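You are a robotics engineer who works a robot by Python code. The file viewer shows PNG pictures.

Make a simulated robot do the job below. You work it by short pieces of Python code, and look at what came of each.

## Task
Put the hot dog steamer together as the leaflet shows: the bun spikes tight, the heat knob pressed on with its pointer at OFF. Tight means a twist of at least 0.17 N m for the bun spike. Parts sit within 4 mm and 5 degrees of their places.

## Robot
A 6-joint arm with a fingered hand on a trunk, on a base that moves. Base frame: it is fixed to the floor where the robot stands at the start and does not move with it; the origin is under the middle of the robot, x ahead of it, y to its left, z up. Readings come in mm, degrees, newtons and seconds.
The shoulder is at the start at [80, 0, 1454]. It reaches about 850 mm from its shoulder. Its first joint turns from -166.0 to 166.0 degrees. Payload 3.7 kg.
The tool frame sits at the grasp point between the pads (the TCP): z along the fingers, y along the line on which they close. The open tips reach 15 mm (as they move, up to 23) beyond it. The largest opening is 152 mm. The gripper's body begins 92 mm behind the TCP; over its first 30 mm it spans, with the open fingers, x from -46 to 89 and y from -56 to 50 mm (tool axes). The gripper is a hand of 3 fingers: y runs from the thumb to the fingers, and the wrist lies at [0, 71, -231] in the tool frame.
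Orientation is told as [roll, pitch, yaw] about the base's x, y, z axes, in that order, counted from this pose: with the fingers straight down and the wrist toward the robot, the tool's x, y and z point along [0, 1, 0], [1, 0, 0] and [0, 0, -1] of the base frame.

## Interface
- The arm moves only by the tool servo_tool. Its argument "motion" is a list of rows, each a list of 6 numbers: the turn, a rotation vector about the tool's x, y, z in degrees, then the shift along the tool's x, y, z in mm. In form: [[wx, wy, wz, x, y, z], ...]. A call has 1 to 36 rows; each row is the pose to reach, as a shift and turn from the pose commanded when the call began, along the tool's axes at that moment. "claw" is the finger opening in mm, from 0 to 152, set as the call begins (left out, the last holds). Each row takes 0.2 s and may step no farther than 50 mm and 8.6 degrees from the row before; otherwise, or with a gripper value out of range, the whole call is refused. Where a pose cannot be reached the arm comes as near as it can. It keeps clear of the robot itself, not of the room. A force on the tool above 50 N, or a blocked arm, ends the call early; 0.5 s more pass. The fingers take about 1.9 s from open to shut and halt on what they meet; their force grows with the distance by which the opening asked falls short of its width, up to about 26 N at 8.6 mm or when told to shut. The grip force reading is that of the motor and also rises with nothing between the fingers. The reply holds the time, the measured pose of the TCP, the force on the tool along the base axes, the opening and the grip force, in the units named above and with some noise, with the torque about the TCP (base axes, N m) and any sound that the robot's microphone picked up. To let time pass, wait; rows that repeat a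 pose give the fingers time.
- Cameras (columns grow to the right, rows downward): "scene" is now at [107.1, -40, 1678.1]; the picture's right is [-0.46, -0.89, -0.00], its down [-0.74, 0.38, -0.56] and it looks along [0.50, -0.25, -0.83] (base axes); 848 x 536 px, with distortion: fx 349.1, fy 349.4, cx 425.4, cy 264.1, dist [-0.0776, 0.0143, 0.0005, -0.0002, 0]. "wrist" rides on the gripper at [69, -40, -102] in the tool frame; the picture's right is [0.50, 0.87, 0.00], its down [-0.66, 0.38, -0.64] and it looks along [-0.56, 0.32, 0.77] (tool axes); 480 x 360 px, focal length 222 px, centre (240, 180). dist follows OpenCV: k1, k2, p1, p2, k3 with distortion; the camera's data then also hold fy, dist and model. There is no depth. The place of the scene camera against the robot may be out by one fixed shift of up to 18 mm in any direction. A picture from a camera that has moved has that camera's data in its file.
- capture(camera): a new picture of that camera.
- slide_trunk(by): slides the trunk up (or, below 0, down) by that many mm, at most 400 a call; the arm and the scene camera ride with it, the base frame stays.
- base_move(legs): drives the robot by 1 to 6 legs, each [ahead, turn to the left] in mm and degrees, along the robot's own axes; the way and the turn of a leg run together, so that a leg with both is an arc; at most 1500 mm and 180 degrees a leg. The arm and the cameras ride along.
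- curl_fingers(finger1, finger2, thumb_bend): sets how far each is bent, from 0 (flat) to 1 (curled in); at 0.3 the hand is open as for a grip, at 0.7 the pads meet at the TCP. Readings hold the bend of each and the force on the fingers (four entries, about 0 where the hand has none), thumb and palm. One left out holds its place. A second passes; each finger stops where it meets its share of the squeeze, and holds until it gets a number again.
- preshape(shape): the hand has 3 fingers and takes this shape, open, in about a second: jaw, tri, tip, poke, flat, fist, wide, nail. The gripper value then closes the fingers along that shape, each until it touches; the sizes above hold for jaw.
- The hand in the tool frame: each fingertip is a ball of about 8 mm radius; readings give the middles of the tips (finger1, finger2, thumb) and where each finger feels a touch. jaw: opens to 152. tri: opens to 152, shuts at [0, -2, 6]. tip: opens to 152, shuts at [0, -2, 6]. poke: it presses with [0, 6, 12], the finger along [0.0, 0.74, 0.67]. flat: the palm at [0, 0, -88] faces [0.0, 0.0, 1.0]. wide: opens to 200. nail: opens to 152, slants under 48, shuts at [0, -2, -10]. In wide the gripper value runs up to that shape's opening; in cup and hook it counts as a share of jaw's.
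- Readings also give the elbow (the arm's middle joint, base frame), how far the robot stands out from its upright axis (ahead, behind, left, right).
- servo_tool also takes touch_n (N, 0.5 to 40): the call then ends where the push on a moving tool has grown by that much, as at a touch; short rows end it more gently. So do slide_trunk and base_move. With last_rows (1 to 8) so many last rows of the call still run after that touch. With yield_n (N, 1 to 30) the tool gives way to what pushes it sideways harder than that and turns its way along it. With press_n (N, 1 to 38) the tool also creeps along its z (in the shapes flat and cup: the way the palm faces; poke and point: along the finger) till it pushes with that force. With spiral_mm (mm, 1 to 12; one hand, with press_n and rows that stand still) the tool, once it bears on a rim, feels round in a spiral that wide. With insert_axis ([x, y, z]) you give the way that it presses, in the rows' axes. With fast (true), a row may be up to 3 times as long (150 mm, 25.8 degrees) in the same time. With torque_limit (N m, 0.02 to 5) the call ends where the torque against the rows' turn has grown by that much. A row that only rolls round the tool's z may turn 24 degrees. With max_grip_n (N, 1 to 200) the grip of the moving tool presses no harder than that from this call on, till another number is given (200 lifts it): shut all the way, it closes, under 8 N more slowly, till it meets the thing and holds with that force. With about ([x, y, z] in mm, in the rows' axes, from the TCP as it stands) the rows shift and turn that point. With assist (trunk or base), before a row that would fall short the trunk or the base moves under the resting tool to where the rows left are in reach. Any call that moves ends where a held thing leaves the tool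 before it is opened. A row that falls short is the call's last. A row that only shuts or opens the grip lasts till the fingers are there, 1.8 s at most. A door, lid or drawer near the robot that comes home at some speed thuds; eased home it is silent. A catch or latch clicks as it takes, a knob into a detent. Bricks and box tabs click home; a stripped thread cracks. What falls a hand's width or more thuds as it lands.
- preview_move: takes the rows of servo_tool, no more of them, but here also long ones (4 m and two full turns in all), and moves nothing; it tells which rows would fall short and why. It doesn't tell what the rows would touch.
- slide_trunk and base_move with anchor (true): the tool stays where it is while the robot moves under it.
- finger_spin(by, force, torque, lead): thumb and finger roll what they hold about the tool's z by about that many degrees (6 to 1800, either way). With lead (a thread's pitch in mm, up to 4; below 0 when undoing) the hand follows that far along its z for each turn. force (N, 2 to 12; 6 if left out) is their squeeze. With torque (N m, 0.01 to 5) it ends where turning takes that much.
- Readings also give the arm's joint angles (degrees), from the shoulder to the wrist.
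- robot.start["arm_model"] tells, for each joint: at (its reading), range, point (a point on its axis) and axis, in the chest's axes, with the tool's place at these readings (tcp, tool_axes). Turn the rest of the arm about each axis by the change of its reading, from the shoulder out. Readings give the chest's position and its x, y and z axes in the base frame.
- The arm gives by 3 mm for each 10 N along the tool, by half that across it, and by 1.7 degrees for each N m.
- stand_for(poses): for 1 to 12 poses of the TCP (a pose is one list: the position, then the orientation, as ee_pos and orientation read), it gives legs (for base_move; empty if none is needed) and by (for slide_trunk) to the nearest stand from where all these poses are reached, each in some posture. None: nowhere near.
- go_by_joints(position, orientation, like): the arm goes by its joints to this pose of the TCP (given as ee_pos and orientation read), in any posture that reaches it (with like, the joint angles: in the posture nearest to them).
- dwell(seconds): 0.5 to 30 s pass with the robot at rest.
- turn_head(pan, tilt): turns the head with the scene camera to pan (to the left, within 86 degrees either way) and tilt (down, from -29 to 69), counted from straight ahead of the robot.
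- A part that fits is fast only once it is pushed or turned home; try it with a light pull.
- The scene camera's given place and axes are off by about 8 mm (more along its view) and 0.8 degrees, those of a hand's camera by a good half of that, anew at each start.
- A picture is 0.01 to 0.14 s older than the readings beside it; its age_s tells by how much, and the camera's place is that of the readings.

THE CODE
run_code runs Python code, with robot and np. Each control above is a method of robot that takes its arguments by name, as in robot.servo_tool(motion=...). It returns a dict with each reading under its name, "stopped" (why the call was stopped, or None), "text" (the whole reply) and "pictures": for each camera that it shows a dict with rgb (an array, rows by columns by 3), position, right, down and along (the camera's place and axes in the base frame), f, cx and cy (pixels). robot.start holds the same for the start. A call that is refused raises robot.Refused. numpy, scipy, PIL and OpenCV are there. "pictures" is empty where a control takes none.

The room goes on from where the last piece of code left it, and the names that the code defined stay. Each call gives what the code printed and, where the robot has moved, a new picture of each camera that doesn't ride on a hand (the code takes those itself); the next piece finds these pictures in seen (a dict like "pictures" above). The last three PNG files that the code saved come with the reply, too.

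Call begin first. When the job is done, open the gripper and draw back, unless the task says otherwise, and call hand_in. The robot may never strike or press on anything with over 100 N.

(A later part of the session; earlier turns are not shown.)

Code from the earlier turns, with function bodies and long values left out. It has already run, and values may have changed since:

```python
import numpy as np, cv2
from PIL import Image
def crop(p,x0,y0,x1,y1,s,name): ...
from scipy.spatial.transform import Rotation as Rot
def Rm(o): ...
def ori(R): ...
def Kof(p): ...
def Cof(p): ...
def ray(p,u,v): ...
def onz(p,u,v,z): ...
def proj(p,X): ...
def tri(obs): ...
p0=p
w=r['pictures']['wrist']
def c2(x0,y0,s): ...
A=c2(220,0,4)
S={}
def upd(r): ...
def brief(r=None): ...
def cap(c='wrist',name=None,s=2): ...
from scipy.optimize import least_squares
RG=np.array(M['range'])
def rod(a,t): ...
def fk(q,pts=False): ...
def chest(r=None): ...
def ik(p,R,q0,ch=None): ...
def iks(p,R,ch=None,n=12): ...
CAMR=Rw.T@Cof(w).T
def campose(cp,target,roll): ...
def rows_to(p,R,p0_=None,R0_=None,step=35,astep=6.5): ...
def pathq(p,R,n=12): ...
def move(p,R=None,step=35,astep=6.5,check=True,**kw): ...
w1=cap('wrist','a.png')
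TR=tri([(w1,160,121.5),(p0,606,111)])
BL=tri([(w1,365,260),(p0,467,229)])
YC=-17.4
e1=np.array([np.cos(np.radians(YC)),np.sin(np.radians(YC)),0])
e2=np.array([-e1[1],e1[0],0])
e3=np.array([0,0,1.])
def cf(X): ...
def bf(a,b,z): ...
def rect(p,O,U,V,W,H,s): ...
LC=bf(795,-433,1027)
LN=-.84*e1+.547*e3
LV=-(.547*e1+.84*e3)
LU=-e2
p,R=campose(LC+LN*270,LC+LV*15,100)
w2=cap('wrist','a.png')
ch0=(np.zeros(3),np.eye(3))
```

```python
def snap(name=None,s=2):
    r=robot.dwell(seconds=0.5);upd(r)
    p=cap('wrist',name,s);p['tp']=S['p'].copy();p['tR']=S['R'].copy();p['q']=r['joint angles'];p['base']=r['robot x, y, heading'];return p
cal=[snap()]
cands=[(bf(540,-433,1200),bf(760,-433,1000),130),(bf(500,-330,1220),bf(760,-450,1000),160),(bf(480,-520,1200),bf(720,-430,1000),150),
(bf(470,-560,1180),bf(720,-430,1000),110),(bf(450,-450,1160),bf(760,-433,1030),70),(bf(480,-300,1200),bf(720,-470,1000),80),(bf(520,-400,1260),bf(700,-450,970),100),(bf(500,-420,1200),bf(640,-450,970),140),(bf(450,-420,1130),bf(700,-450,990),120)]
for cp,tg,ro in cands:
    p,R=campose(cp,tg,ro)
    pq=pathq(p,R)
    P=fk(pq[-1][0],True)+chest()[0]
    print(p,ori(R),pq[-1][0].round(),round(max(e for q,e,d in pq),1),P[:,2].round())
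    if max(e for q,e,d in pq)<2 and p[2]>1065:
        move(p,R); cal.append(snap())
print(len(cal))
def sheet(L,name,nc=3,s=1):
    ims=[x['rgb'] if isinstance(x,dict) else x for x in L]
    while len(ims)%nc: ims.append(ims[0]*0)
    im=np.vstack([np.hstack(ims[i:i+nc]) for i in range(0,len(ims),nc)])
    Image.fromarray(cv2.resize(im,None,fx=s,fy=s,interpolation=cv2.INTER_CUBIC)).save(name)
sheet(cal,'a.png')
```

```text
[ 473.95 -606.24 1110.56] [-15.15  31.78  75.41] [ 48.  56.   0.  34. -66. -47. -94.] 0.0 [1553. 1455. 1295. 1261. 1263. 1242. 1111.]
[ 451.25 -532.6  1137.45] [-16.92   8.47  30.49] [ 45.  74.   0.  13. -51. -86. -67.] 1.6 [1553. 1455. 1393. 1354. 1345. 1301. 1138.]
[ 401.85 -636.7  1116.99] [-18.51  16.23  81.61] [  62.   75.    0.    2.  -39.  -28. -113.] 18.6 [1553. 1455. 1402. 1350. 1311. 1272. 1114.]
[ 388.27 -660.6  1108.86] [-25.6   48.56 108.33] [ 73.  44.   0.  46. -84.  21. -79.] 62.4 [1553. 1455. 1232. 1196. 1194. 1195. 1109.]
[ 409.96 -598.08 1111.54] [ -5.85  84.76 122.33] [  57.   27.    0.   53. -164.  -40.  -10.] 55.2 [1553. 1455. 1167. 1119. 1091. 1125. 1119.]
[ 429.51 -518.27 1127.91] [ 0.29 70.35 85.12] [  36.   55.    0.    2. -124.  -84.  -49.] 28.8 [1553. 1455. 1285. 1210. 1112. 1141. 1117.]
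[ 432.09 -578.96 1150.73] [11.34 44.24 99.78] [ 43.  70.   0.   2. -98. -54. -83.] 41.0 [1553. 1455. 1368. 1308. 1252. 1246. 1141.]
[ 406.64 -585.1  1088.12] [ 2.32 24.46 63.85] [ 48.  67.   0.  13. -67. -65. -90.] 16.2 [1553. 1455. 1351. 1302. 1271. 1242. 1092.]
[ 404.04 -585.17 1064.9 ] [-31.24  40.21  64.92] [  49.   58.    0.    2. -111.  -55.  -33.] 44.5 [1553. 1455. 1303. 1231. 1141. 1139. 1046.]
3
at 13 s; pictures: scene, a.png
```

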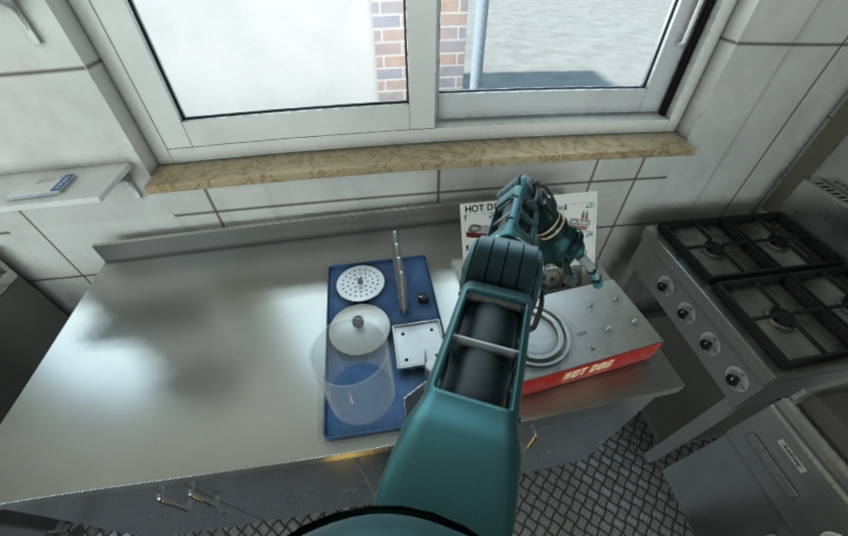

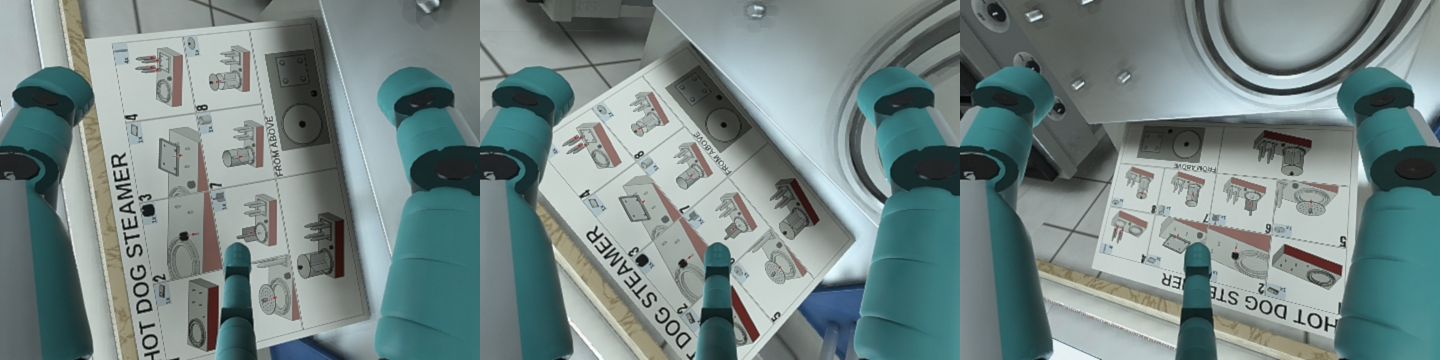

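```python
RG[3,0]=14
for cp,tg,ro in cands[2:]+[(bf(400,-400,1230),bf(700,-450,990),140),(bf(420,-500,1250),bf(700,-430,990),100)]:
    p,R=campose(cp,tg,ro)
    pq=pathq(p,R)
    P=fk(pq[-1][0],True)+chest()[0]
    print(p,ori(R),pq[-1][0].round(),round(max(e for q,e,d in pq),1),P[:,2].round())
    if max(e for q,e,d in pq)<2 and p[2]>1080 and min(fk(q,True)[2:6,2].min() for q,e,d in pq)+1455>1130:
        move(p,R); cal.append(snap())
print(len(cal))
sheet(cal,'a.png')
```

```text
[ 401.85 -636.7  1116.99] [-18.51  16.23  81.61] [  62.   56.    0.   45.  -24.  -46. -131.] 0.0 [1553. 1455. 1293. 1274. 1307. 1271. 1117.]
[ 388.27 -660.6  1108.86] [-25.6   48.56 108.33] [  66.   39.    0.   58.    8.   -7. -172.] 48.2 [1553. 1455. 1211. 1185. 1205. 1205. 1113.]
[ 409.96 -598.08 1111.54] [ -5.85  84.76 122.33] [  57.   27.    0.   53. -164.  -41.  -10.] 55.2 [1553. 1455. 1168. 1120. 1091. 1125. 1119.]
[ 429.51 -518.27 1127.91] [ 0.29 70.35 85.12] [  37.   30.    0.   59. -114.  -61.  -77.] 0.0 [1553. 1455. 1178. 1142. 1139. 1163. 1128.]
[ 432.09 -578.96 1150.73] [11.34 44.24 99.78] [  46.   42.    0.   65.  -67.  -48. -125.] 0.0 [1553. 1455. 1224. 1214. 1263. 1257. 1151.]
[ 406.64 -585.1  1088.12] [ 2.32 24.46 63.85] [ 48.  66.   0.  14. -67. -65. -91.] 16.0 [1553. 1455. 1350. 1301. 1271. 1242. 1092.]
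[ 404.04 -585.17 1064.9 ] [-31.24  40.21  64.92] [ 52.  31.   0.  63. -77. -41. -80.] 0.0 [1553. 1455. 1182. 1155. 1170. 1164. 1065.]
[ 349.14 -548.94 1146.83] [-19.43  24.05  57.46] [  53.   37.    0.   85.  -50.  -76. -116.] 0.0 [1553. 1455. 1206. 1221. 1317. 1289. 1147.]
[ 346.32 -613.2  1162.71] [ -7.42  53.19 115.15] [  66.   27.    0.   86.   -2.  -20. -172.] 29.6 [1553. 1455. 1168. 1169. 1241. 1245. 1162.]
7
at 23 s; pictures: scene, a.png
```

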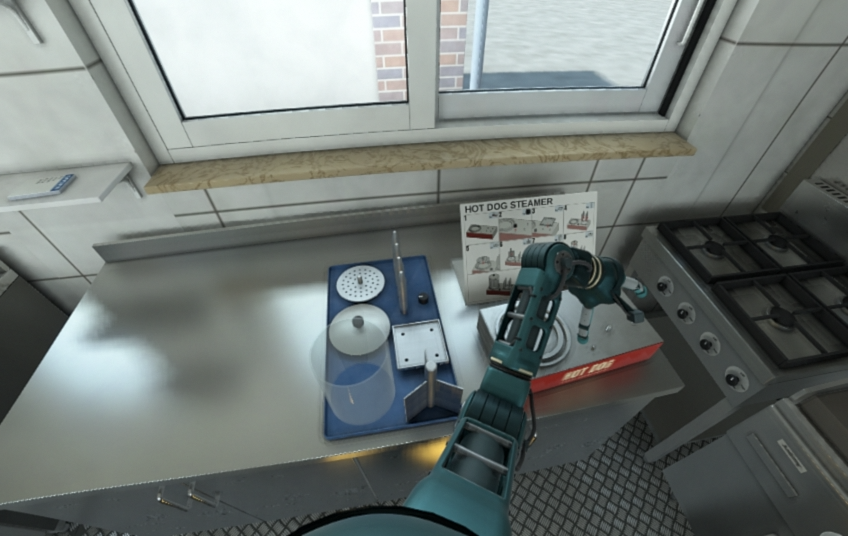

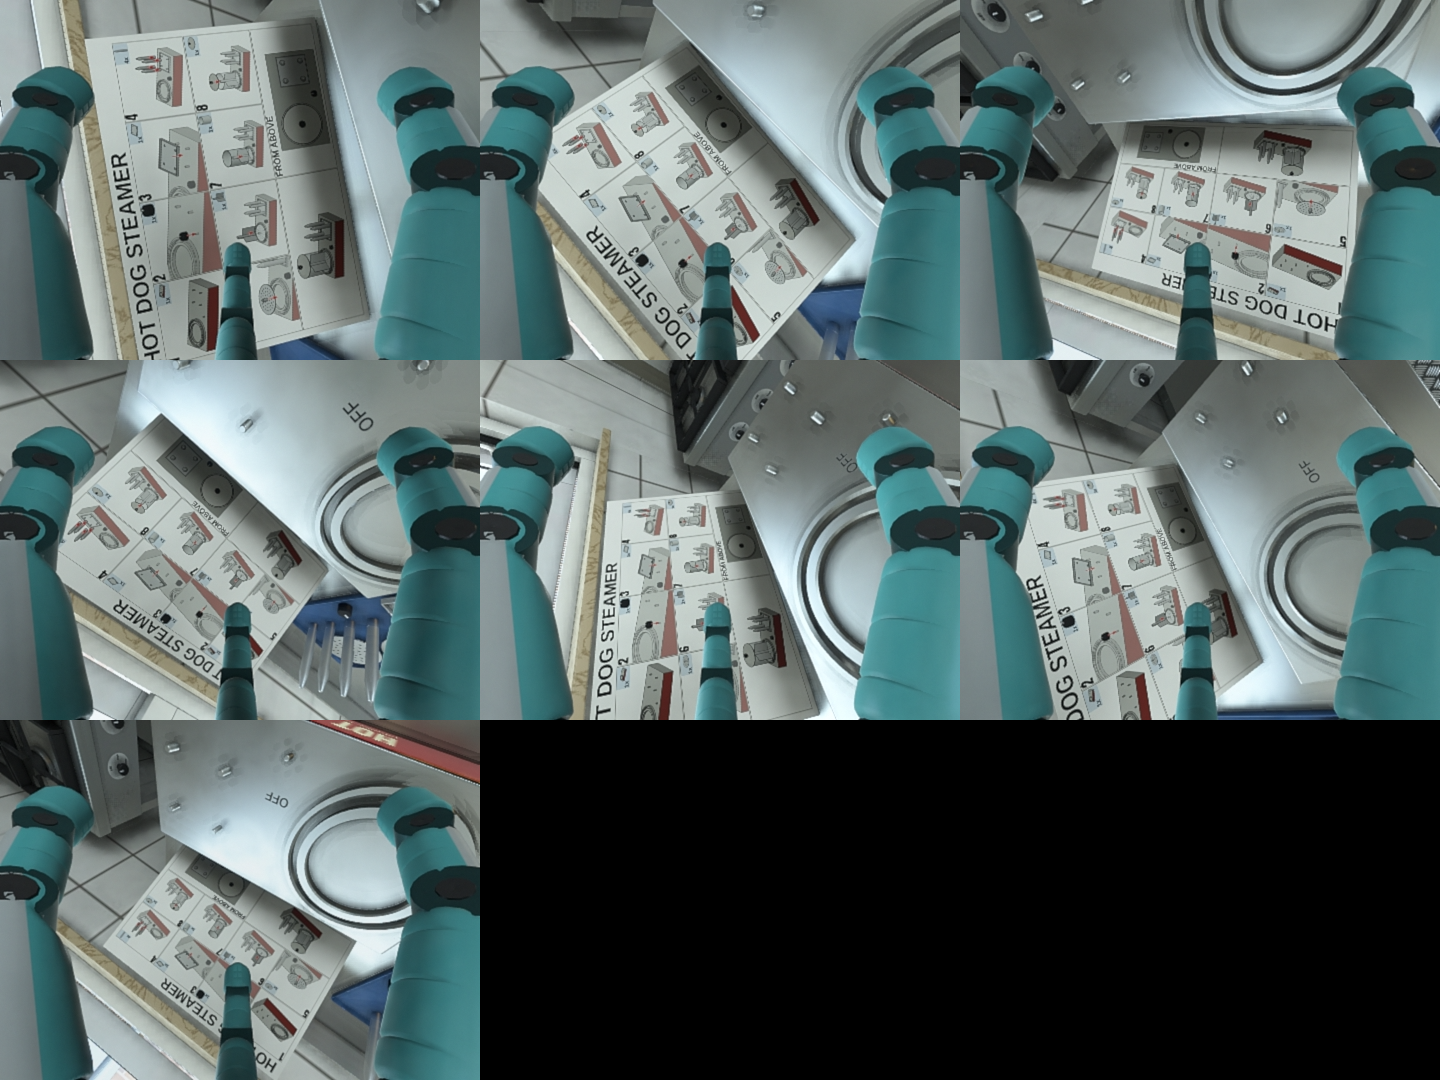

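```python
w1['tp']=np.array([372.9,-599.7,1211.8]);w1['tR']=Rm([-28.6,49.1,77.5])
views=cal+[w1]
for v in views:
    print(v['tR'].T@(v['position']-v['tp']), Rot.from_matrix(CAMR.T@v['tR'].T@Cof(v).T).as_rotvec(degrees=True))
def fmask(rgb):
    a=rgb.astype(int); m=((a[...,1]-a[...,0])>18)&((a[...,2]-a[...,0])>18)
    m[150:,:95]=1
    return cv2.dilate(m.astype('u1'),np.ones((7,7)))
O=LC-LU*220-LV*160;s=2
def rg(v):
    g=cv2.cvtColor(rect(v,O,LU,LV,440,320,s),cv2.COLOR_RGB2GRAY).astype('f4')
    v2=dict(v);v2['rgb']=((1-fmask(v['rgb']))*255).astype('u1')
    m=rect(v2,O,LU,LV,440,320,s)>200
    return cv2.GaussianBlur(g,(0,0),1.5),m
G=[rg(v) for v in views]
g0,m0=G[0]
mm=cv2.erode(m0.astype('u1'),np.ones((45,45)));mm[:60]=0;mm[590:]=0;mm[:,:70]=0;mm[:,800:]=0
pts=cv2.goodFeaturesToTrack(g0,150,0.02,22,mask=mm,blockSize=15)[:,0].astype(int)
obs=[]
h=20;sr=30
for j,(x,y) in enumerate(pts):
    T=g0[y-h:y+h+1,x-h:x+h+1]
    for i,(g,m) in enumerate(G):
        gp=np.pad(g,sr+h);Wd=gp[y:y+2*(h+sr)+1,x:x+2*(h+sr)+1]
        c=cv2.matchTemplate(Wd,T,cv2.TM_CCOEFF_NORMED);yy,xx=np.unravel_index(c.argmax(),c.shape)
        if c.max()<.88 or min(yy,xx)<1 or max(yy,xx)>2*sr-1: continue
        dx=(c[yy,xx-1]-c[yy,xx+1])/2/(c[yy,xx-1]-2*c[yy,xx]+c[yy,xx+1]);dy=(c[yy-1,xx]-c[yy+1,xx])/2/(c[yy-1,xx]-2*c[yy,xx]+c[yy+1,xx])
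        X,Y=x+xx-sr+dx,y+yy-sr+dy
        if not m[max(0,int(Y)-h):int(Y)+h,max(0,int(X)-h):int(X)+h].all(): continue
        uv=proj(views[i],O+X/s*LU+Y/s*LV)[0]; obs.append((j,i,*uv))
obs=np.array(obs);print(len(pts),np.bincount(obs[:,1].astype(int)))
uv0={int(o[0]):o[2:] for o in obs if o[1]==0}
ob=np.array([o for o in obs if o[1]>0 and int(o[0]) in uv0]);U0=np.array([uv0[int(o[0])] for o in ob]);VI=ob[:,1].astype(int)
CAMP0=views[0]['tR'].T@(views[0]['position']-views[0]['tp'])
CAMR0=Rot.from_matrix(CAMR).as_matrix()
def res(x,freef=False):
    cp=CAMP0+x[:3];cr=CAMR0@Rot.from_rotvec(x[3:6],degrees=True).as_matrix();f=222.2+x[9]*freef
    n=LN+x[6]*LU/100+x[7]*LV/100;c0=LC+LN*x[8]
    P=np.array([v['tp']+v['tR']@cp for v in views]);RR=np.array([v['tR']@cr for v in views])
    d=np.c_[(U0-[240+x[10]*freef,180+x[11]*freef])/f,np.ones(len(U0))]@RR[0].T
    X=P[0]+d*(((c0-P[0])@n)/(d@n))[:,None]
    c=np.einsum('nij,ni->nj',RR[VI],X-P[VI])
    return (c[:,:2]/c[:,2:]*f+[240+x[10]*freef,180+x[11]*freef]-ob[:,2:]).ravel()
for ff in (False,True):
    so=least_squares(res,np.zeros(12),loss='soft_l1',f_scale=.5,args=(ff,))
    print(so.x,np.median(np.abs(so.fun)),np.std(so.fun),CAMP0+so.x[:3])
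    print([so.fun.reshape(-1,2)[VI==i].mean(0) for i in range(1,len(views))])
```

```text
[  68.46  -40.65 -103.96] [ 0.23 -0.03 -0.05]
[  69.7   -39.85 -103.3 ] [0.26 0.02 0.06]
[  69.28  -39.06 -104.74] [ 0.11 -0.05  0.08]
[  68.7   -38.15 -102.5 ] [0.09 0.   0.05]
[  68.33  -41.39 -102.95] [ 0.24 -0.08 -0.02]
[  66.34  -40.06 -103.19] [ 0.22 -0.07  0.12]
[  69.4   -39.23 -104.17] [ 0.2   0.06 -0.08]
[  69.57  -41.58 -104.5 ] [ 0.1   0.04 -0.03]
150 [150 117 119 118  99  87 122 125]
[  0.16  -0.71   9.22   0.18   0.6    0.11   0.16   4.67 -24.04   0.
   0.     0.  ] 0.19864166721103516 0.364521720599892 [ 68.62 -41.36 -94.74]
[array([ 0.51, -0.63]), array([-0.05,  0.24]), array([-0.36, -0.05]), array([0.1 , 0.04]), array([ 0.06, -0.14]), array([0.34, 0.17]), array([-0.11,  0.05])]
[ -0.34  -0.53   9.77   0.63   0.26   0.15   0.2    5.13 -23.71   0.1
  -1.45  -1.93] 0.15012928938568848 0.3402455382204635 [ 68.13 -41.19 -94.2 ]
[array([ 0.49, -0.6 ]), array([-0.04,  0.21]), array([-0.38, -0.01]), array([ 0.01, -0.  ]), array([ 0.01, -0.1 ]), array([0.28, 0.19]), array([-0.09, -0.07])]
at 23 s; pictures: none, as the robot has not moved
```

```python
def res2(x,freef=False):
    dr=Rot.from_rotvec(x[3:6],degrees=True).as_matrix();f=222.2+x[9]*freef
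    n=LN+x[6]*LU/100+x[7]*LV/100;c0=LC+LN*x[8]
    P=np.array([v['position']+Cof(v).T@x[:3] for v in views]);RR=np.array([Cof(v).T@dr for v in views])
    d=np.c_[(U0-[240+x[10]*freef,180+x[11]*freef])/f,np.ones(len(U0))]@RR[0].T
    X=P[0]+d*(((c0-P[0])@n)/(d@n))[:,None]
    c=np.einsum('nij,ni->nj',RR[VI],X-P[VI])
    return (c[:,:2]/c[:,2:]*f+[240+x[10]*freef,180+x[11]*freef]-ob[:,2:]).ravel()
for ff in (True,False):
    so=least_squares(res2,np.zeros(12),loss='soft_l1',f_scale=.5,args=(ff,))
    print(so.x,np.median(np.abs(so.fun)),np.std(so.fun),CAMR0@so.x[:3])
    print([so.fun.reshape(-1,2)[VI==i].mean(0) for i in range(1,len(views))])
for k in range(4):
    r=robot.dwell(seconds=.5);c=cap();print(r['ee_pos'],r['orientation'],c['position'],r['chest position'],r['robot x, y, heading'])
print(np.mean([v['tR'].T@(v['position']-v['tp']) for v in views],0))
```

```text
[ -1.22  -4.54   5.25   0.2    0.01  -0.18   0.49   5.06 -21.75   1.48
  -1.86  -1.16] 0.2550436251171959 0.4863433250508466 [-0.55 -1.09  6.94]
[array([0.16, 0.44]), array([ 0.31, -0.43]), array([-0.99, -0.02]), array([ 0.26, -0.01]), array([ 0.5 , -0.91]), array([-0.27,  0.31]), array([0.09, 0.08])]
[ -1.21  -4.45   5.94  -0.03   0.45  -0.25   0.3    4.64 -22.22   0.
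   0.     0.  ] 0.2547786516316819 0.512467279294556 [-0.98 -0.83  7.41]
[array([0.17, 0.41]), array([ 0.31, -0.37]), array([-0.93, -0.09]), array([0.4 , 0.02]), array([ 0.59, -0.98]), array([-0.17,  0.24]), array([0.02, 0.21])]
[350.3, -547.4, 1147.0] [-19.5, 24.0, 57.3] [ 264.2 -499.6 1230.4] [0.8, 0.7, 1454.9] [-3.8, -2.5, -0.1]
[350.2, -547.4, 1147.0] [-19.5, 24.0, 57.3] [ 264.1 -499.6 1230.3] [0.8, 0.7, 1454.9] [-3.8, -2.5, -0.1]
[350.1, -547.4, 1146.9] [-19.5, 23.9, 57.3] [ 264.1 -499.6 1230.3] [0.7, 0.7, 1454.9] [-3.8, -2.5, -0.1]
[350.1, -547.4, 1146.9] [-19.5, 23.9, 57.3] [ 264.  -499.6 1230.3] [0.7, 0.7, 1454.9] [-3.8, -2.5, -0.1]
[  68.72  -40.   -103.66]
at 25 s; pictures: scene
```

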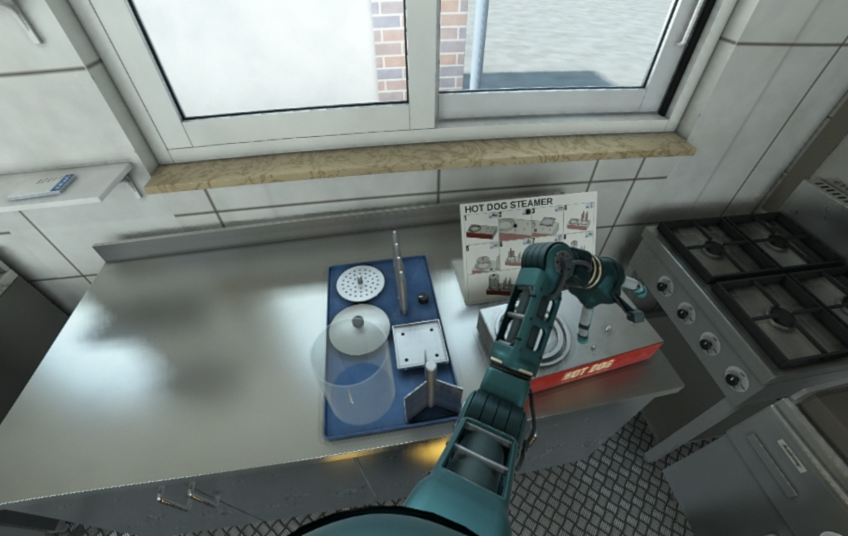

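```python
CP=np.array([68.6,-41.3,-95.5]);CR=CAMR0@Rot.from_rotvec([.18,.55,.1],degrees=True).as_matrix()
def fixcam(v):
    v['position']=v['tp']+v['tR']@CP;C=v['tR']@CR;v['right'],v['down'],v['along']=C.T;return v
_snap=snap
def snap(name=None,s=2): return fixcam(_snap(name,s))
for v in views: fixcam(v)
bv=[]
for pos,o in [((345,-640,1070),(0,0,80)),((320,-600,1060),(0,0,45)),((390,-520,1080),(0,0,70))]:
    pq=pathq(pos,Rm(o));print(pq[-1][0].round(),max(e for q,e,d in pq))
    if max(e for q,e,d in pq)<2:
        move(pos,Rm(o));bv.append(snap())
sheet(bv,'a.png',2,1.6)
```

```text
[  64.   69.    0.   14.  -30.  -46. -130.] 32.12098889062929
[ 63.  68.   0.  14. -40. -68. -97.] 24.399279271539456
[  54.   55.    0.   47.  -33.  -79. -124.] 5.071571325905206e-12
at 27 s; pictures: scene, a.png
```

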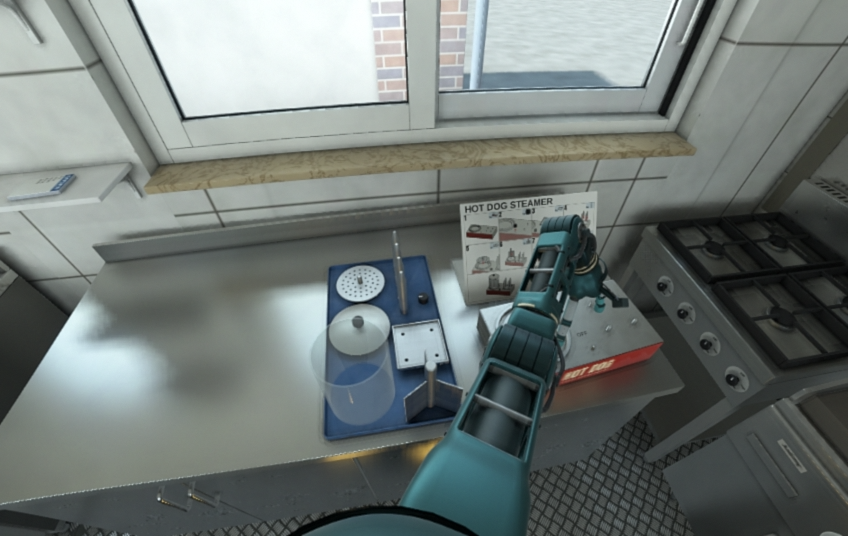

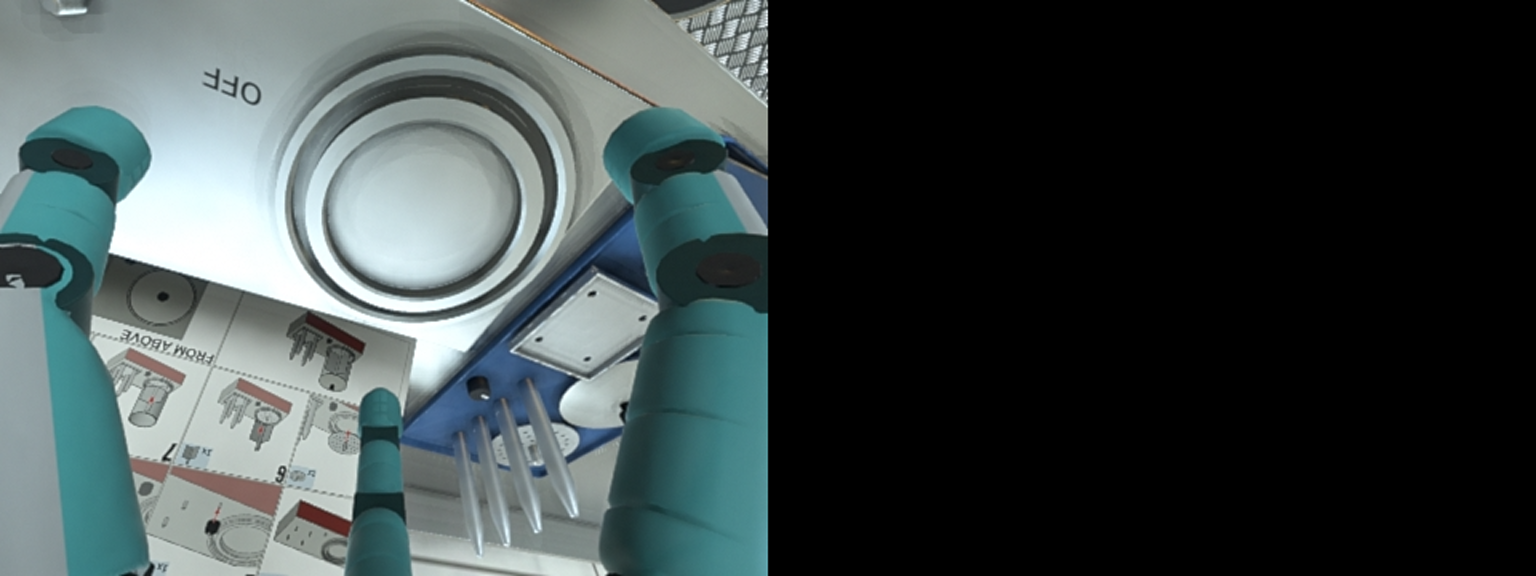

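```python
best=None
for ro in range(0,360,20):
    p,R=campose(bf(270,-500,1150),bf(270,0,200),ro)
    pq=pathq(p,R,8);e=max(e for q,e,d in pq);print(ro,p,ori(R),pq[-1][0].round(),round(e))
```

```text
0 [ 127.52 -496.18 1037.82] [ 64.96  27.65 -29.61] [  88.   62.    0.   14.  -20. -115.  -73.] 180
20 [ 129.06 -496.96 1037.67] [ 60.84  36.25 -49.53] [  94.   59.    0.   14.    8. -115.  -39.] 193
40 [ 130.24 -498.15 1037.26] [ 52.53  42.97 -72.59] [  98.   57.    0.   14.   40. -115.    3.] 172
60 [ 130.93 -499.6  1036.64] [ 40.39  46.41 -98.88] [  87.    6.    0.   89.  -97.   55. -118.] 319
80 [ 131.04 -501.15 1035.88] [  27.07   45.58 -126.22] [  90.    7.    0.   89. -100.   55. -110.] 262
100 [ 130.56 -502.6  1035.07] [  16.21   40.72 -151.4 ] [  92.    8.    0.   89. -105.   55. -102.] 207
120 [ 129.55 -503.78 1034.32] [   9.54   33.12 -173.16] [  93.    9.    0.   91. -111.   55.  -93.] 180
140 [ 128.13 -504.55 1033.71] [  6.86  24.15 167.81] [  94.   10.    0.   94. -122.   55.  -80.] 185
160 [ 126.47 -504.82 1033.32] [  7.47  14.89 150.28] [  69.    2.    0.   98.  -32.  -26. -172.] 179
180 [ 124.77 -504.54 1033.19] [ 10.83   6.22 133.16] [  69.   13.    0.   96.  -28.  -51. -172.] 134
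200 [ 123.23 -503.76 1033.34] [ 16.56  -1.08 115.68] [  70.   24.    0.   86.  -28.  -68. -172.] 86
220 [ 122.05 -502.57 1033.75] [24.27 -6.27 97.45] [  71.   34.    0.   74.  -32.  -78. -172.] 35
240 [ 121.36 -501.11 1034.37] [33.29 -8.74 78.53] [  71.   42.    0.   59.  -40.  -84. -165.] 0
260 [ 121.25 -499.57 1035.13] [42.65 -8.15 59.42] [  70.   61.    0.   14.  -50.  -81. -137.] 11
280 [ 121.72 -498.11 1035.94] [51.27 -4.59 40.72] [  71.   62.    0.   14.  -51.  -91. -128.] 51
300 [ 122.74 -496.93 1036.69] [58.29  1.49 22.79] [  73.   62.    0.   14.  -50. -101. -117.] 88
320 [ 124.16 -496.16 1037.3 ] [63.17  9.4   5.52] [  76.   63.    0.   14.  -45. -112. -105.] 121
340 [ 125.82 -495.9  1037.69] [ 65.53  18.39 -11.65] [  81.   63.    0.   14.  -36. -115.  -92.] 150
at 27 s; pictures: none, as the robot has not moved
```

```python
p,R=campose(bf(270,-500,1190),bf(270,0,240),235)
move(p,R);brief();v=snap('a.png')
im=rect(v,bf(600,500,0)+[0,0,250],-e2,-e1,1400,1100,.7)
Image.fromarray(im).save('b.png')
```

```text
PATH NOT OK [(array([  55.,   54.,    0.,   51.,  -33.,  -82., -129.]), np.float64(0.0)), (array([  57.,   52.,    0.,   54.,  -33.,  -83., -134.]), np.float64(0.0)), (array([  58.,   51.,    0.,   56.,  -33.,  -85., -138.]), np.float64(0.0)), (array([  59.,   49.,    0.,   59.,  -33.,  -86., -143.]), np.float64(0.0)), (array([  61.,   48.,    0.,   61.,  -33.,  -87., -147.]), np.float64(0.0)), (array([  62.,   47.,    0.,   63.,  -33.,  -88., -151.]), np.float64(0.0)), (array([  64.,   46.,    0.,   65.,  -34.,  -89., -155.]), np.float64(0.0)), (array([  65.,   44.,    0.,   67.,  -34.,  -89., -159.]), np.float64(0.0)), (array([  66.,   43.,    0.,   68.,  -34.,  -89., -163.]), np.float64(0.0)), (array([  68.,   42.,    0.,   69.,  -35.,  -89., -167.]),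 np.float64(0.0)), (array([  70.,   41.,    0.,   71.,  -36.,  -89., -171.]), np.float64(0.0)), (array([  71.,   41.,    0.,   69.,  -37.,  -88., -172.]), np.float64(7.6))]
Traceback (most recent call last):
  File "code19", line 3, in <module>
    move(p,R);brief();v=snap('a.png')
    ~~~~^^^^^
  File "code8", line 20, in move
    print('PATH NOT OK',[(q.round(),round(e,1)) for q,e,d in pq]); raise RuntimeError('path')
                                                                   ^^^^^^^^^^^^^^^^^^^^^^^^^^
RuntimeError: path
at 27 s; pictures: none, as the robot has not moved
```

```python
def move(p,R=None,step=35,astep=6.5,check=True,**kw):
    R=S['R'] if R is None else R
    if check:
        pq=pathq(p,R)
        if max(e for q,e,d in pq)>4:
            print('PATH NOT OK',[(q.round().astype(int).tolist(),round(float(e))) for q,e,d in pq[2::3]]); raise RuntimeError('path')
    rows=rows_to(p,R,step=step,astep=astep)
    if len(rows)>36:
        wv=Rot.from_matrix(S['R'].T@R).as_rotvec()
        r=move((S['p']+np.array(p))/2,S['R']@Rot.from_rotvec(wv/2).as_matrix(),step,astep,False,**kw)
        if r['stopped']: return r
        return move(p,R,step,astep,False,**kw)
    r=upd(robot.servo_tool(motion=rows,**kw))
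    if r['stopped']: print('STOPPED',r['stopped'])
    return r
p,R=campose(bf(270,-500,1190),bf(270,0,240),246)
move(p,R);brief();v=snap('a.png')
im=rect(v,bf(600,500,0)+[0,0,250],-e2,-e1,1400,1100,.7)
Image.fromarray(im).save('b.png')
```

```text
{'t': 29.6, 'stopped': None, 'ee_pos': [120.5, -499.2, 1074.2], 'orientation': [36.0, -8.7, 72.8], 'wrist_force': [-0.1, 0.4, -1.0], 'wrist_torque': [0.02, 0.03, 0.0], 'finger_gap': 152.0, 'grasp_force': 0.0, 'joint angles': [70.0, 45.8, 0.0, 57.6, -43.3, -90.5, -164.2]}
at 30 s; pictures: scene, a.png, b.png
```

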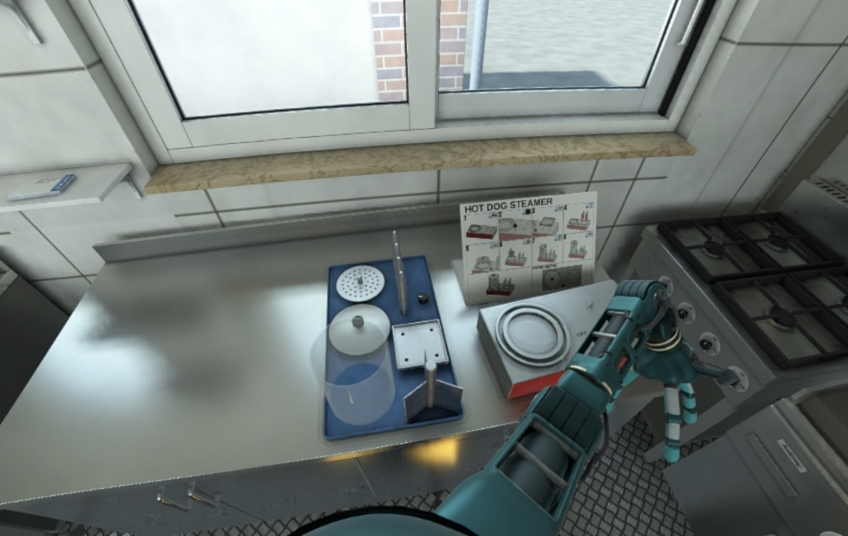

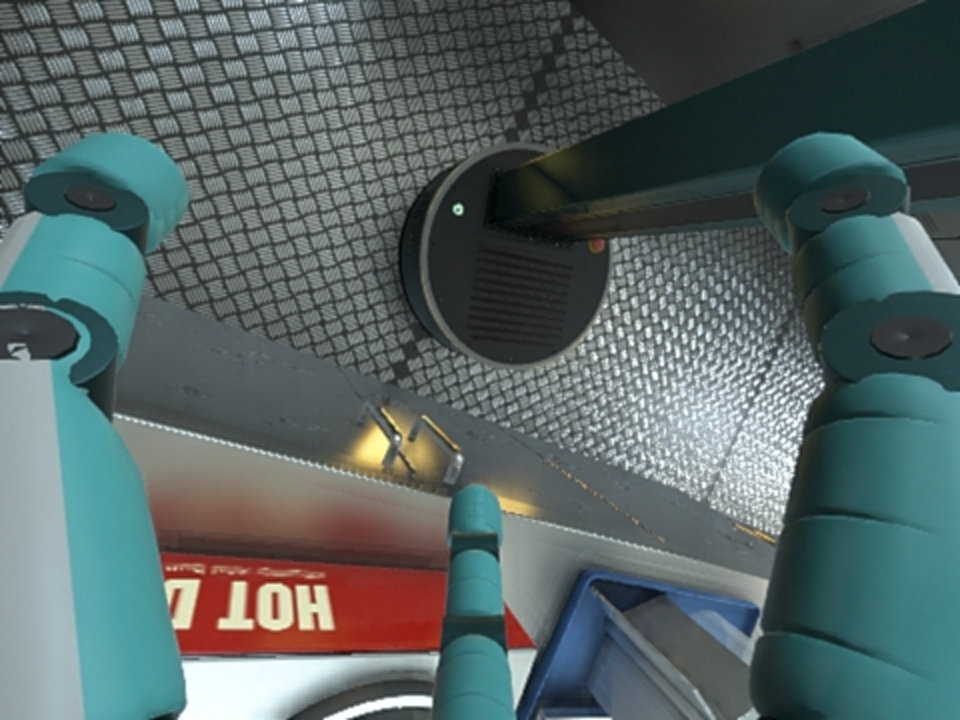

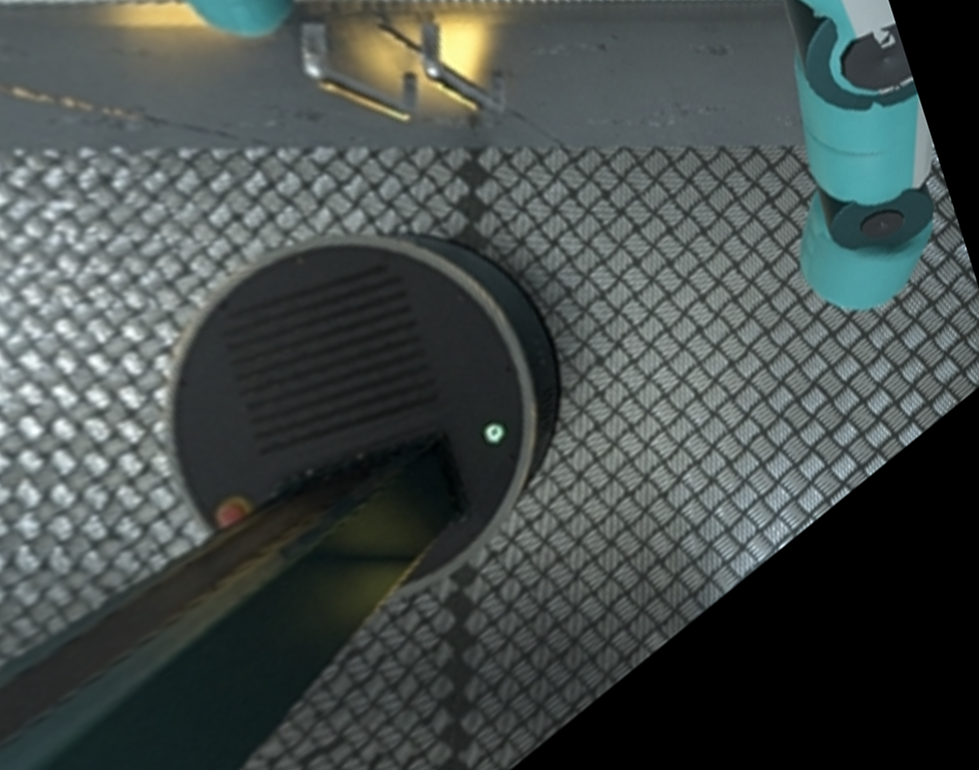

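```python
move([330,-400,1230],Rm([0,30,70]));brief()
tgt=bf(85,-230,0);x,y,h=S['r']['robot x, y, heading']
a=np.degrees(np.arctan2(tgt[1]-y,tgt[0]-x));d=np.hypot(tgt[1]-y,tgt[0]-x);print(a,d)
move([480,-60,1250],Rm([0,35,120]));brief()
r=upd(robot.base_move(legs=[[0,a-h],[d,0],[0,YC-a]]));print(r['text'])
r=upd(robot.turn_head(pan=0,tilt=48))
```

```text
{'t': 32.4, 'stopped': None, 'ee_pos': [329.7, -398.1, 1229.4], 'orientation': [0.2, 29.9, 70.3], 'wrist_force': [-0.1, -0.8, 0.6], 'wrist_torque': [0.02, -0.01, 0.01], 'finger_gap': 152.0, 'grasp_force': 0.0, 'joint angles': [36.9, 33.9, 0.0, 114.2, -65.2, -98.3, -149.4]}
-86.19264083610743 242.92990189117378
{'t': 35.2, 'stopped': None, 'ee_pos': [481.1, -61.9, 1248.1], 'orientation': [0.2, 35.3, 120.0], 'wrist_force': [-0.2, 0.4, -0.1], 'wrist_torque': [0.0, 0.0, 0.04], 'finger_gap': 152.0, 'grasp_force': 0.0, 'joint angles': [-18.9, 27.6, 0.0, 129.6, -74.2, -99.3, -157.5]}
t: 43.8
ee_pos: [464.2, -435.6, 1249.3]
orientation: [0.3, 35.2, 103.8]
wrist_force: [-0.2, -0.3, 0.3]
wrist_torque: [0.02, 0.01, -0.03]
finger_gap: 152.0
grasp_force: 0.1
shape: jaw
bend: [0.3, 0.3, 0.3]
finger forces: [0.0, 0.0, 0.0, 0.1, 0.0, 0.0]
fingertips: [[72.8, 41.6, 5.8], [-73.0, 42.3, 5.9], [0.5, -84.2, 6.6]]
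joint angles: [-18.9, 27.8, 0.0, 129.5, -74.2, -99.4, -157.5]
elbow: [285.1, -258.0, 1170.2]
trunk travel left (down, up): [-815.0, 25.0]
robot x, y, heading: [23.5, -245.6, -15.9]
stands out: [542.0, 268.0, 304.0, 304.0]
chest position: [20.8, -243.9, 1455.2]
chest axes: [[0.9606, -0.2778, -0.0001], [0.2778, 0.9606, 0.0002], [0.0, -0.0002, 1.0]]
head pan, tilt: [-27.1, 44.9]
at 45 s; pictures: scene
```

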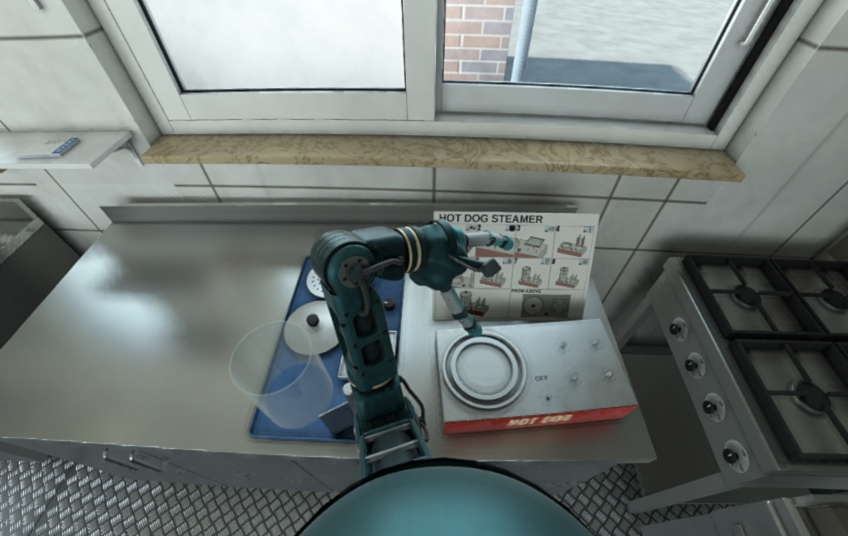

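```python
def arm_pts(q):
    c,C=chest();return fk(q,True)@C.T+c
def show(p,R):
    pq=pathq(p,R,6)
    print('err',round(max(e for q,e,d in pq),1),'q',pq[-1][0].round(),'elbow',[cf(arm_pts(q)[2]).round().tolist() for q,e,d in pq[1::2]])
p=bf(620,-330,1150);R=Rm([0,5,120]);show(p,R)
move(p,R);brief();t1=snap('a.png');s1=cap('scene');crop(s1,220,200,460,450,5,'b.png')
```

```text
err 0.0 q [   8.   31.    0.  114.  -25. -104. -160.] elbow [[359.0, -189.0, 1170.0], [367.0, -219.0, 1173.0], [375.0, -248.0, 1180.0]]
{'t': 46.9, 'stopped': None, 'ee_pos': [492.1, -501.0, 1149.8], 'orientation': [0.1, 4.6, 120.0], 'wrist_force': [0.5, 0.5, -0.5], 'wrist_torque': [-0.04, 0.04, 0.03], 'finger_gap': 152.0, 'grasp_force': 0.1, 'joint angles': [7.9, 30.9, 0.0, 113.8, -25.2, -104.6, -159.6]}
at 47 s; pictures: scene, a.png, b.png
```

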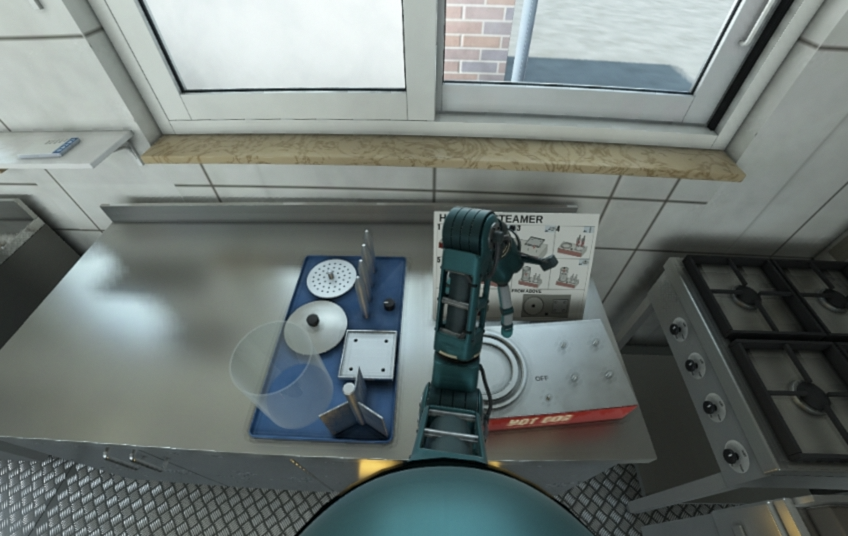

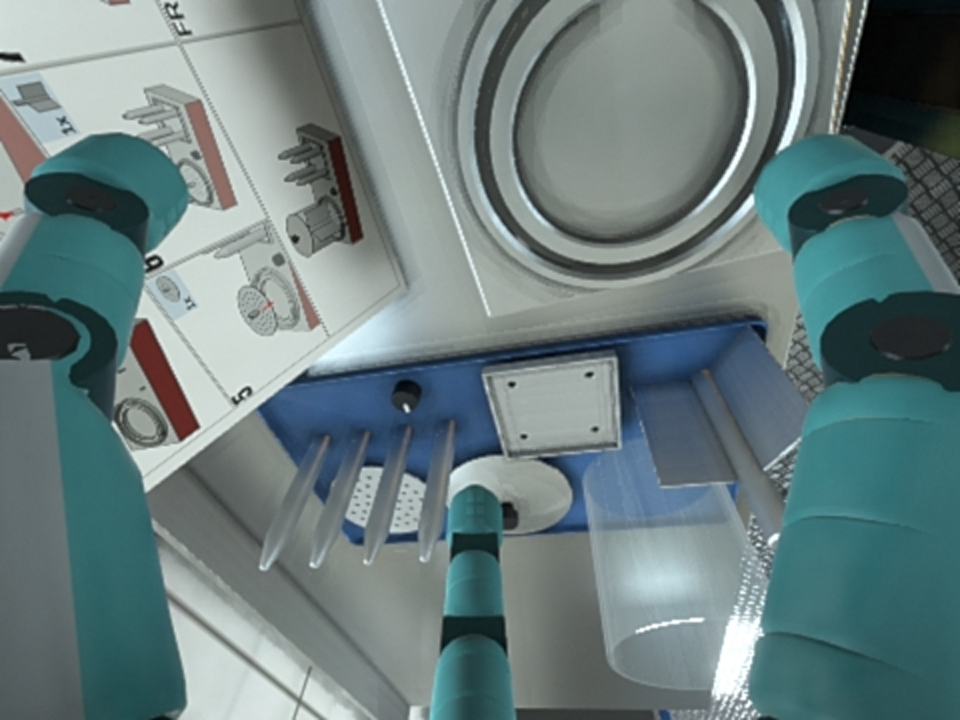

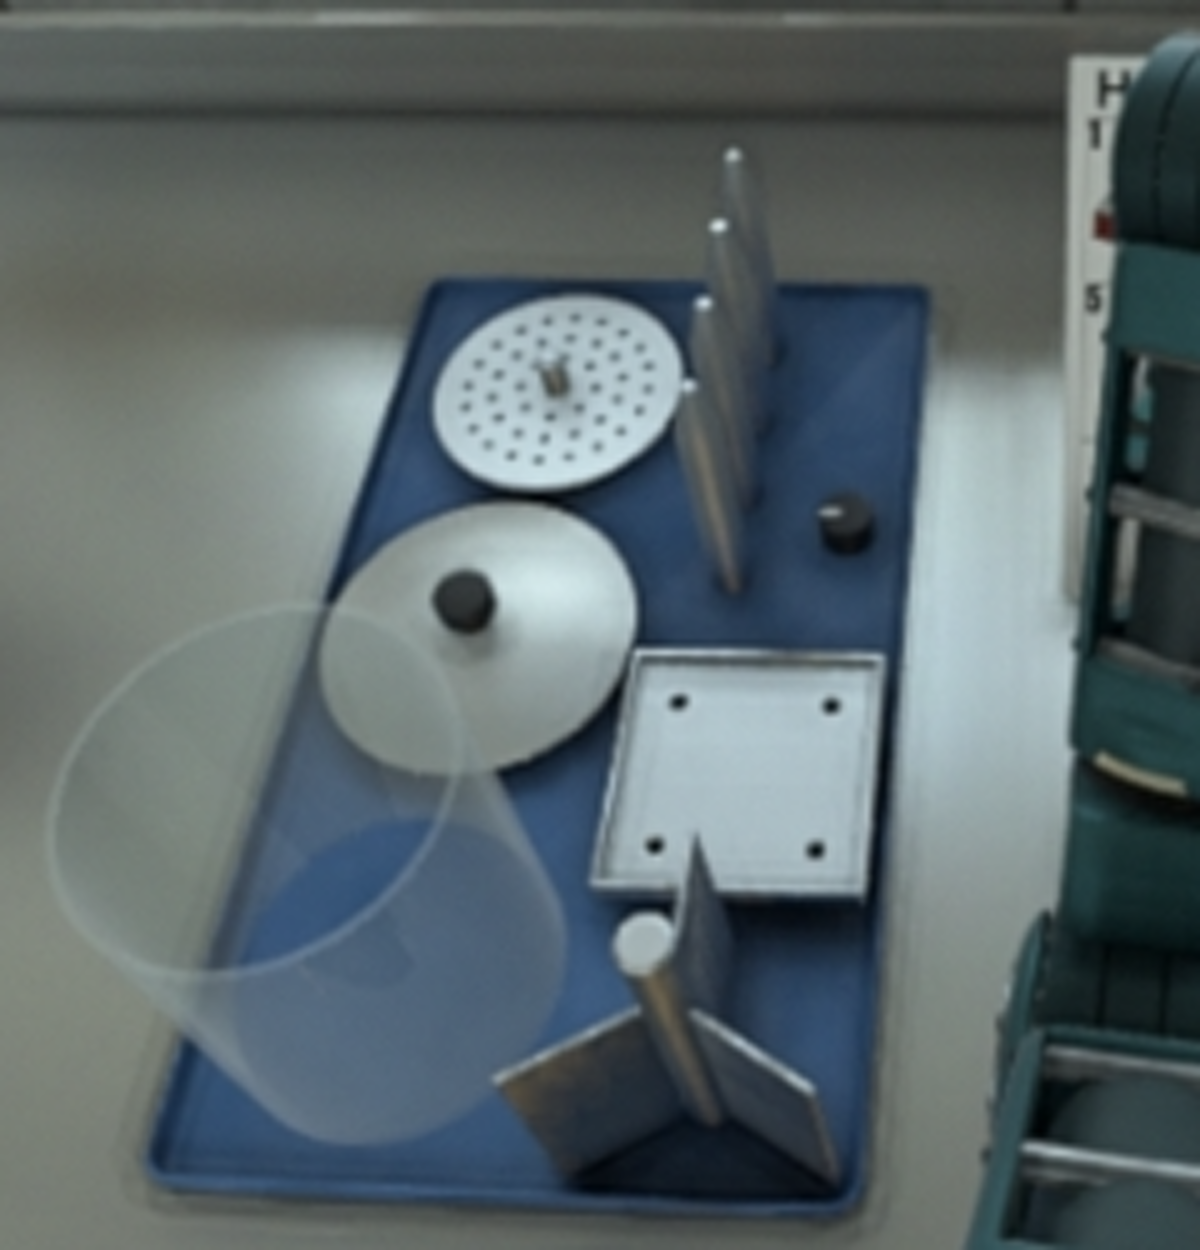

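```python
Bs=c2(220,200,5);A2=c2(0,0,2)
for n,a,b in [('sp1',(424,559),(689,385)),('sp2',(368,562),(704,303)),('sp3',(314,566),(719,227)),('sp4',(262,569),(733,155)),('knob',(405,399),(845,518)),('h1',(513,385),(832,706)),('h2',(590,375),(816,849)),('h3',(595,430),(655,845)),('h4',(523,436),(679,702)),('fin',(660,485),(696,832))]:
    X,e=tri([(t1,*A2(*a)),(s1,*Bs(*b))]);print(n,cf(X),e)
for z in (1060,1090,1120): print('div',cf(onz(s1,*Bs(643,943),z)),'glass',cf(onz(s1,*Bs(255,790),z)))
print(cf(onz(s1,*Bs(400,980),905)),cf(onz(s1,*Bs(712,1115),905)))
print('plate',cf(onz(s1,*Bs(558,392),910)),'lid',cf(onz(s1,*Bs(478,635),912)))
```

```text
sp1 [ 741.73  -51.72 1054.34] [3.8, 2.6]
sp2 [ 795.17  -50.44 1053.49] [3.9, 2.5]
sp3 [ 848.43  -49.97 1053.88] [3.8, 2.3]
sp4 [ 903.18  -49.23 1053.59] [4.0, 2.3]
knob [ 768.48 -113.37  911.28] [3.0, 2.3]
h1 [ 651.53 -118.59  916.19] [2.7, 2.2]
h2 [ 576.34 -118.33  915.03] [2.7, 2.2]
h3 [576.25 -41.11 914.19] [2.4, 2.2]
h4 [653.99 -40.21 911.64] [2.5, 2.2]
fin [ 535.73  -81.18 1017.44] [2.4, 1.9]
div [ 474.27  -74.48 1060.  ] glass [ 531.05   91.8  1060.  ]
div [ 462.19  -81.57 1090.  ] glass [ 516.28   76.82 1090.  ]
div [ 450.11  -88.66 1120.  ] glass [ 501.51   61.85 1120.  ]
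[514.99  71.97 905.  ] [460.03 -80.4  905.  ]
plate [862.6   65.41 910.  ] lid [695.9   74.13 912.  ]
at 47 s; pictures: none, as the robot has not moved
```

```python
def Rc(o): return rod(e3,np.radians(YC))@Rm(o)   # orientation in counter frame
p=bf(520,-420,1290);R=Rc([0,70,90]);show(p,R)
move(p,R)
r=upd(robot.preshape(shape='tip'))
def grip(g,n=3,**kw):
    r=upd(robot.servo_tool(motion=[[0]*6]*n,claw=g,**kw));return r
r=grip(45);print(r['fingertips'],r['bend'],r['finger_gap']);brief()
v=snap('a.png');s2=cap('scene');uv=proj(s2,S['p'])[0].astype(int);crop(s2,uv[0]-190,uv[1]-100,uv[0]+50,uv[1]+100,5,'b.png')
```

```text
err 0.0 q [  -6.   18.    0.  117. -109.  -81. -135.] elbow [[353.0, -217.0, 1163.0], [327.0, -202.0, 1150.0], [312.0, -206.0, 1142.0]]
[[26.7, 15.2, 6.4], [-26.0, 14.7, 6.3], [-0.2, -31.2, 6.5]] [0.58, 0.58, 0.58] 45.2
{'t': 54.0, 'stopped': None, 'ee_pos': [371.1, -554.2, 1289.8], 'orientation': [0.4, 70.2, 72.8], 'wrist_force': [0.2, -0.5, 0.2], 'wrist_torque': [-0.01, 0.02, 0.03], 'finger_gap': 45.2, 'grasp_force': 0.0, 'joint angles': [-6.5, 18.5, 0.0, 116.2, -109.8, -81.2, -134.7]}
at 55 s; pictures: scene, a.png, b.png
```

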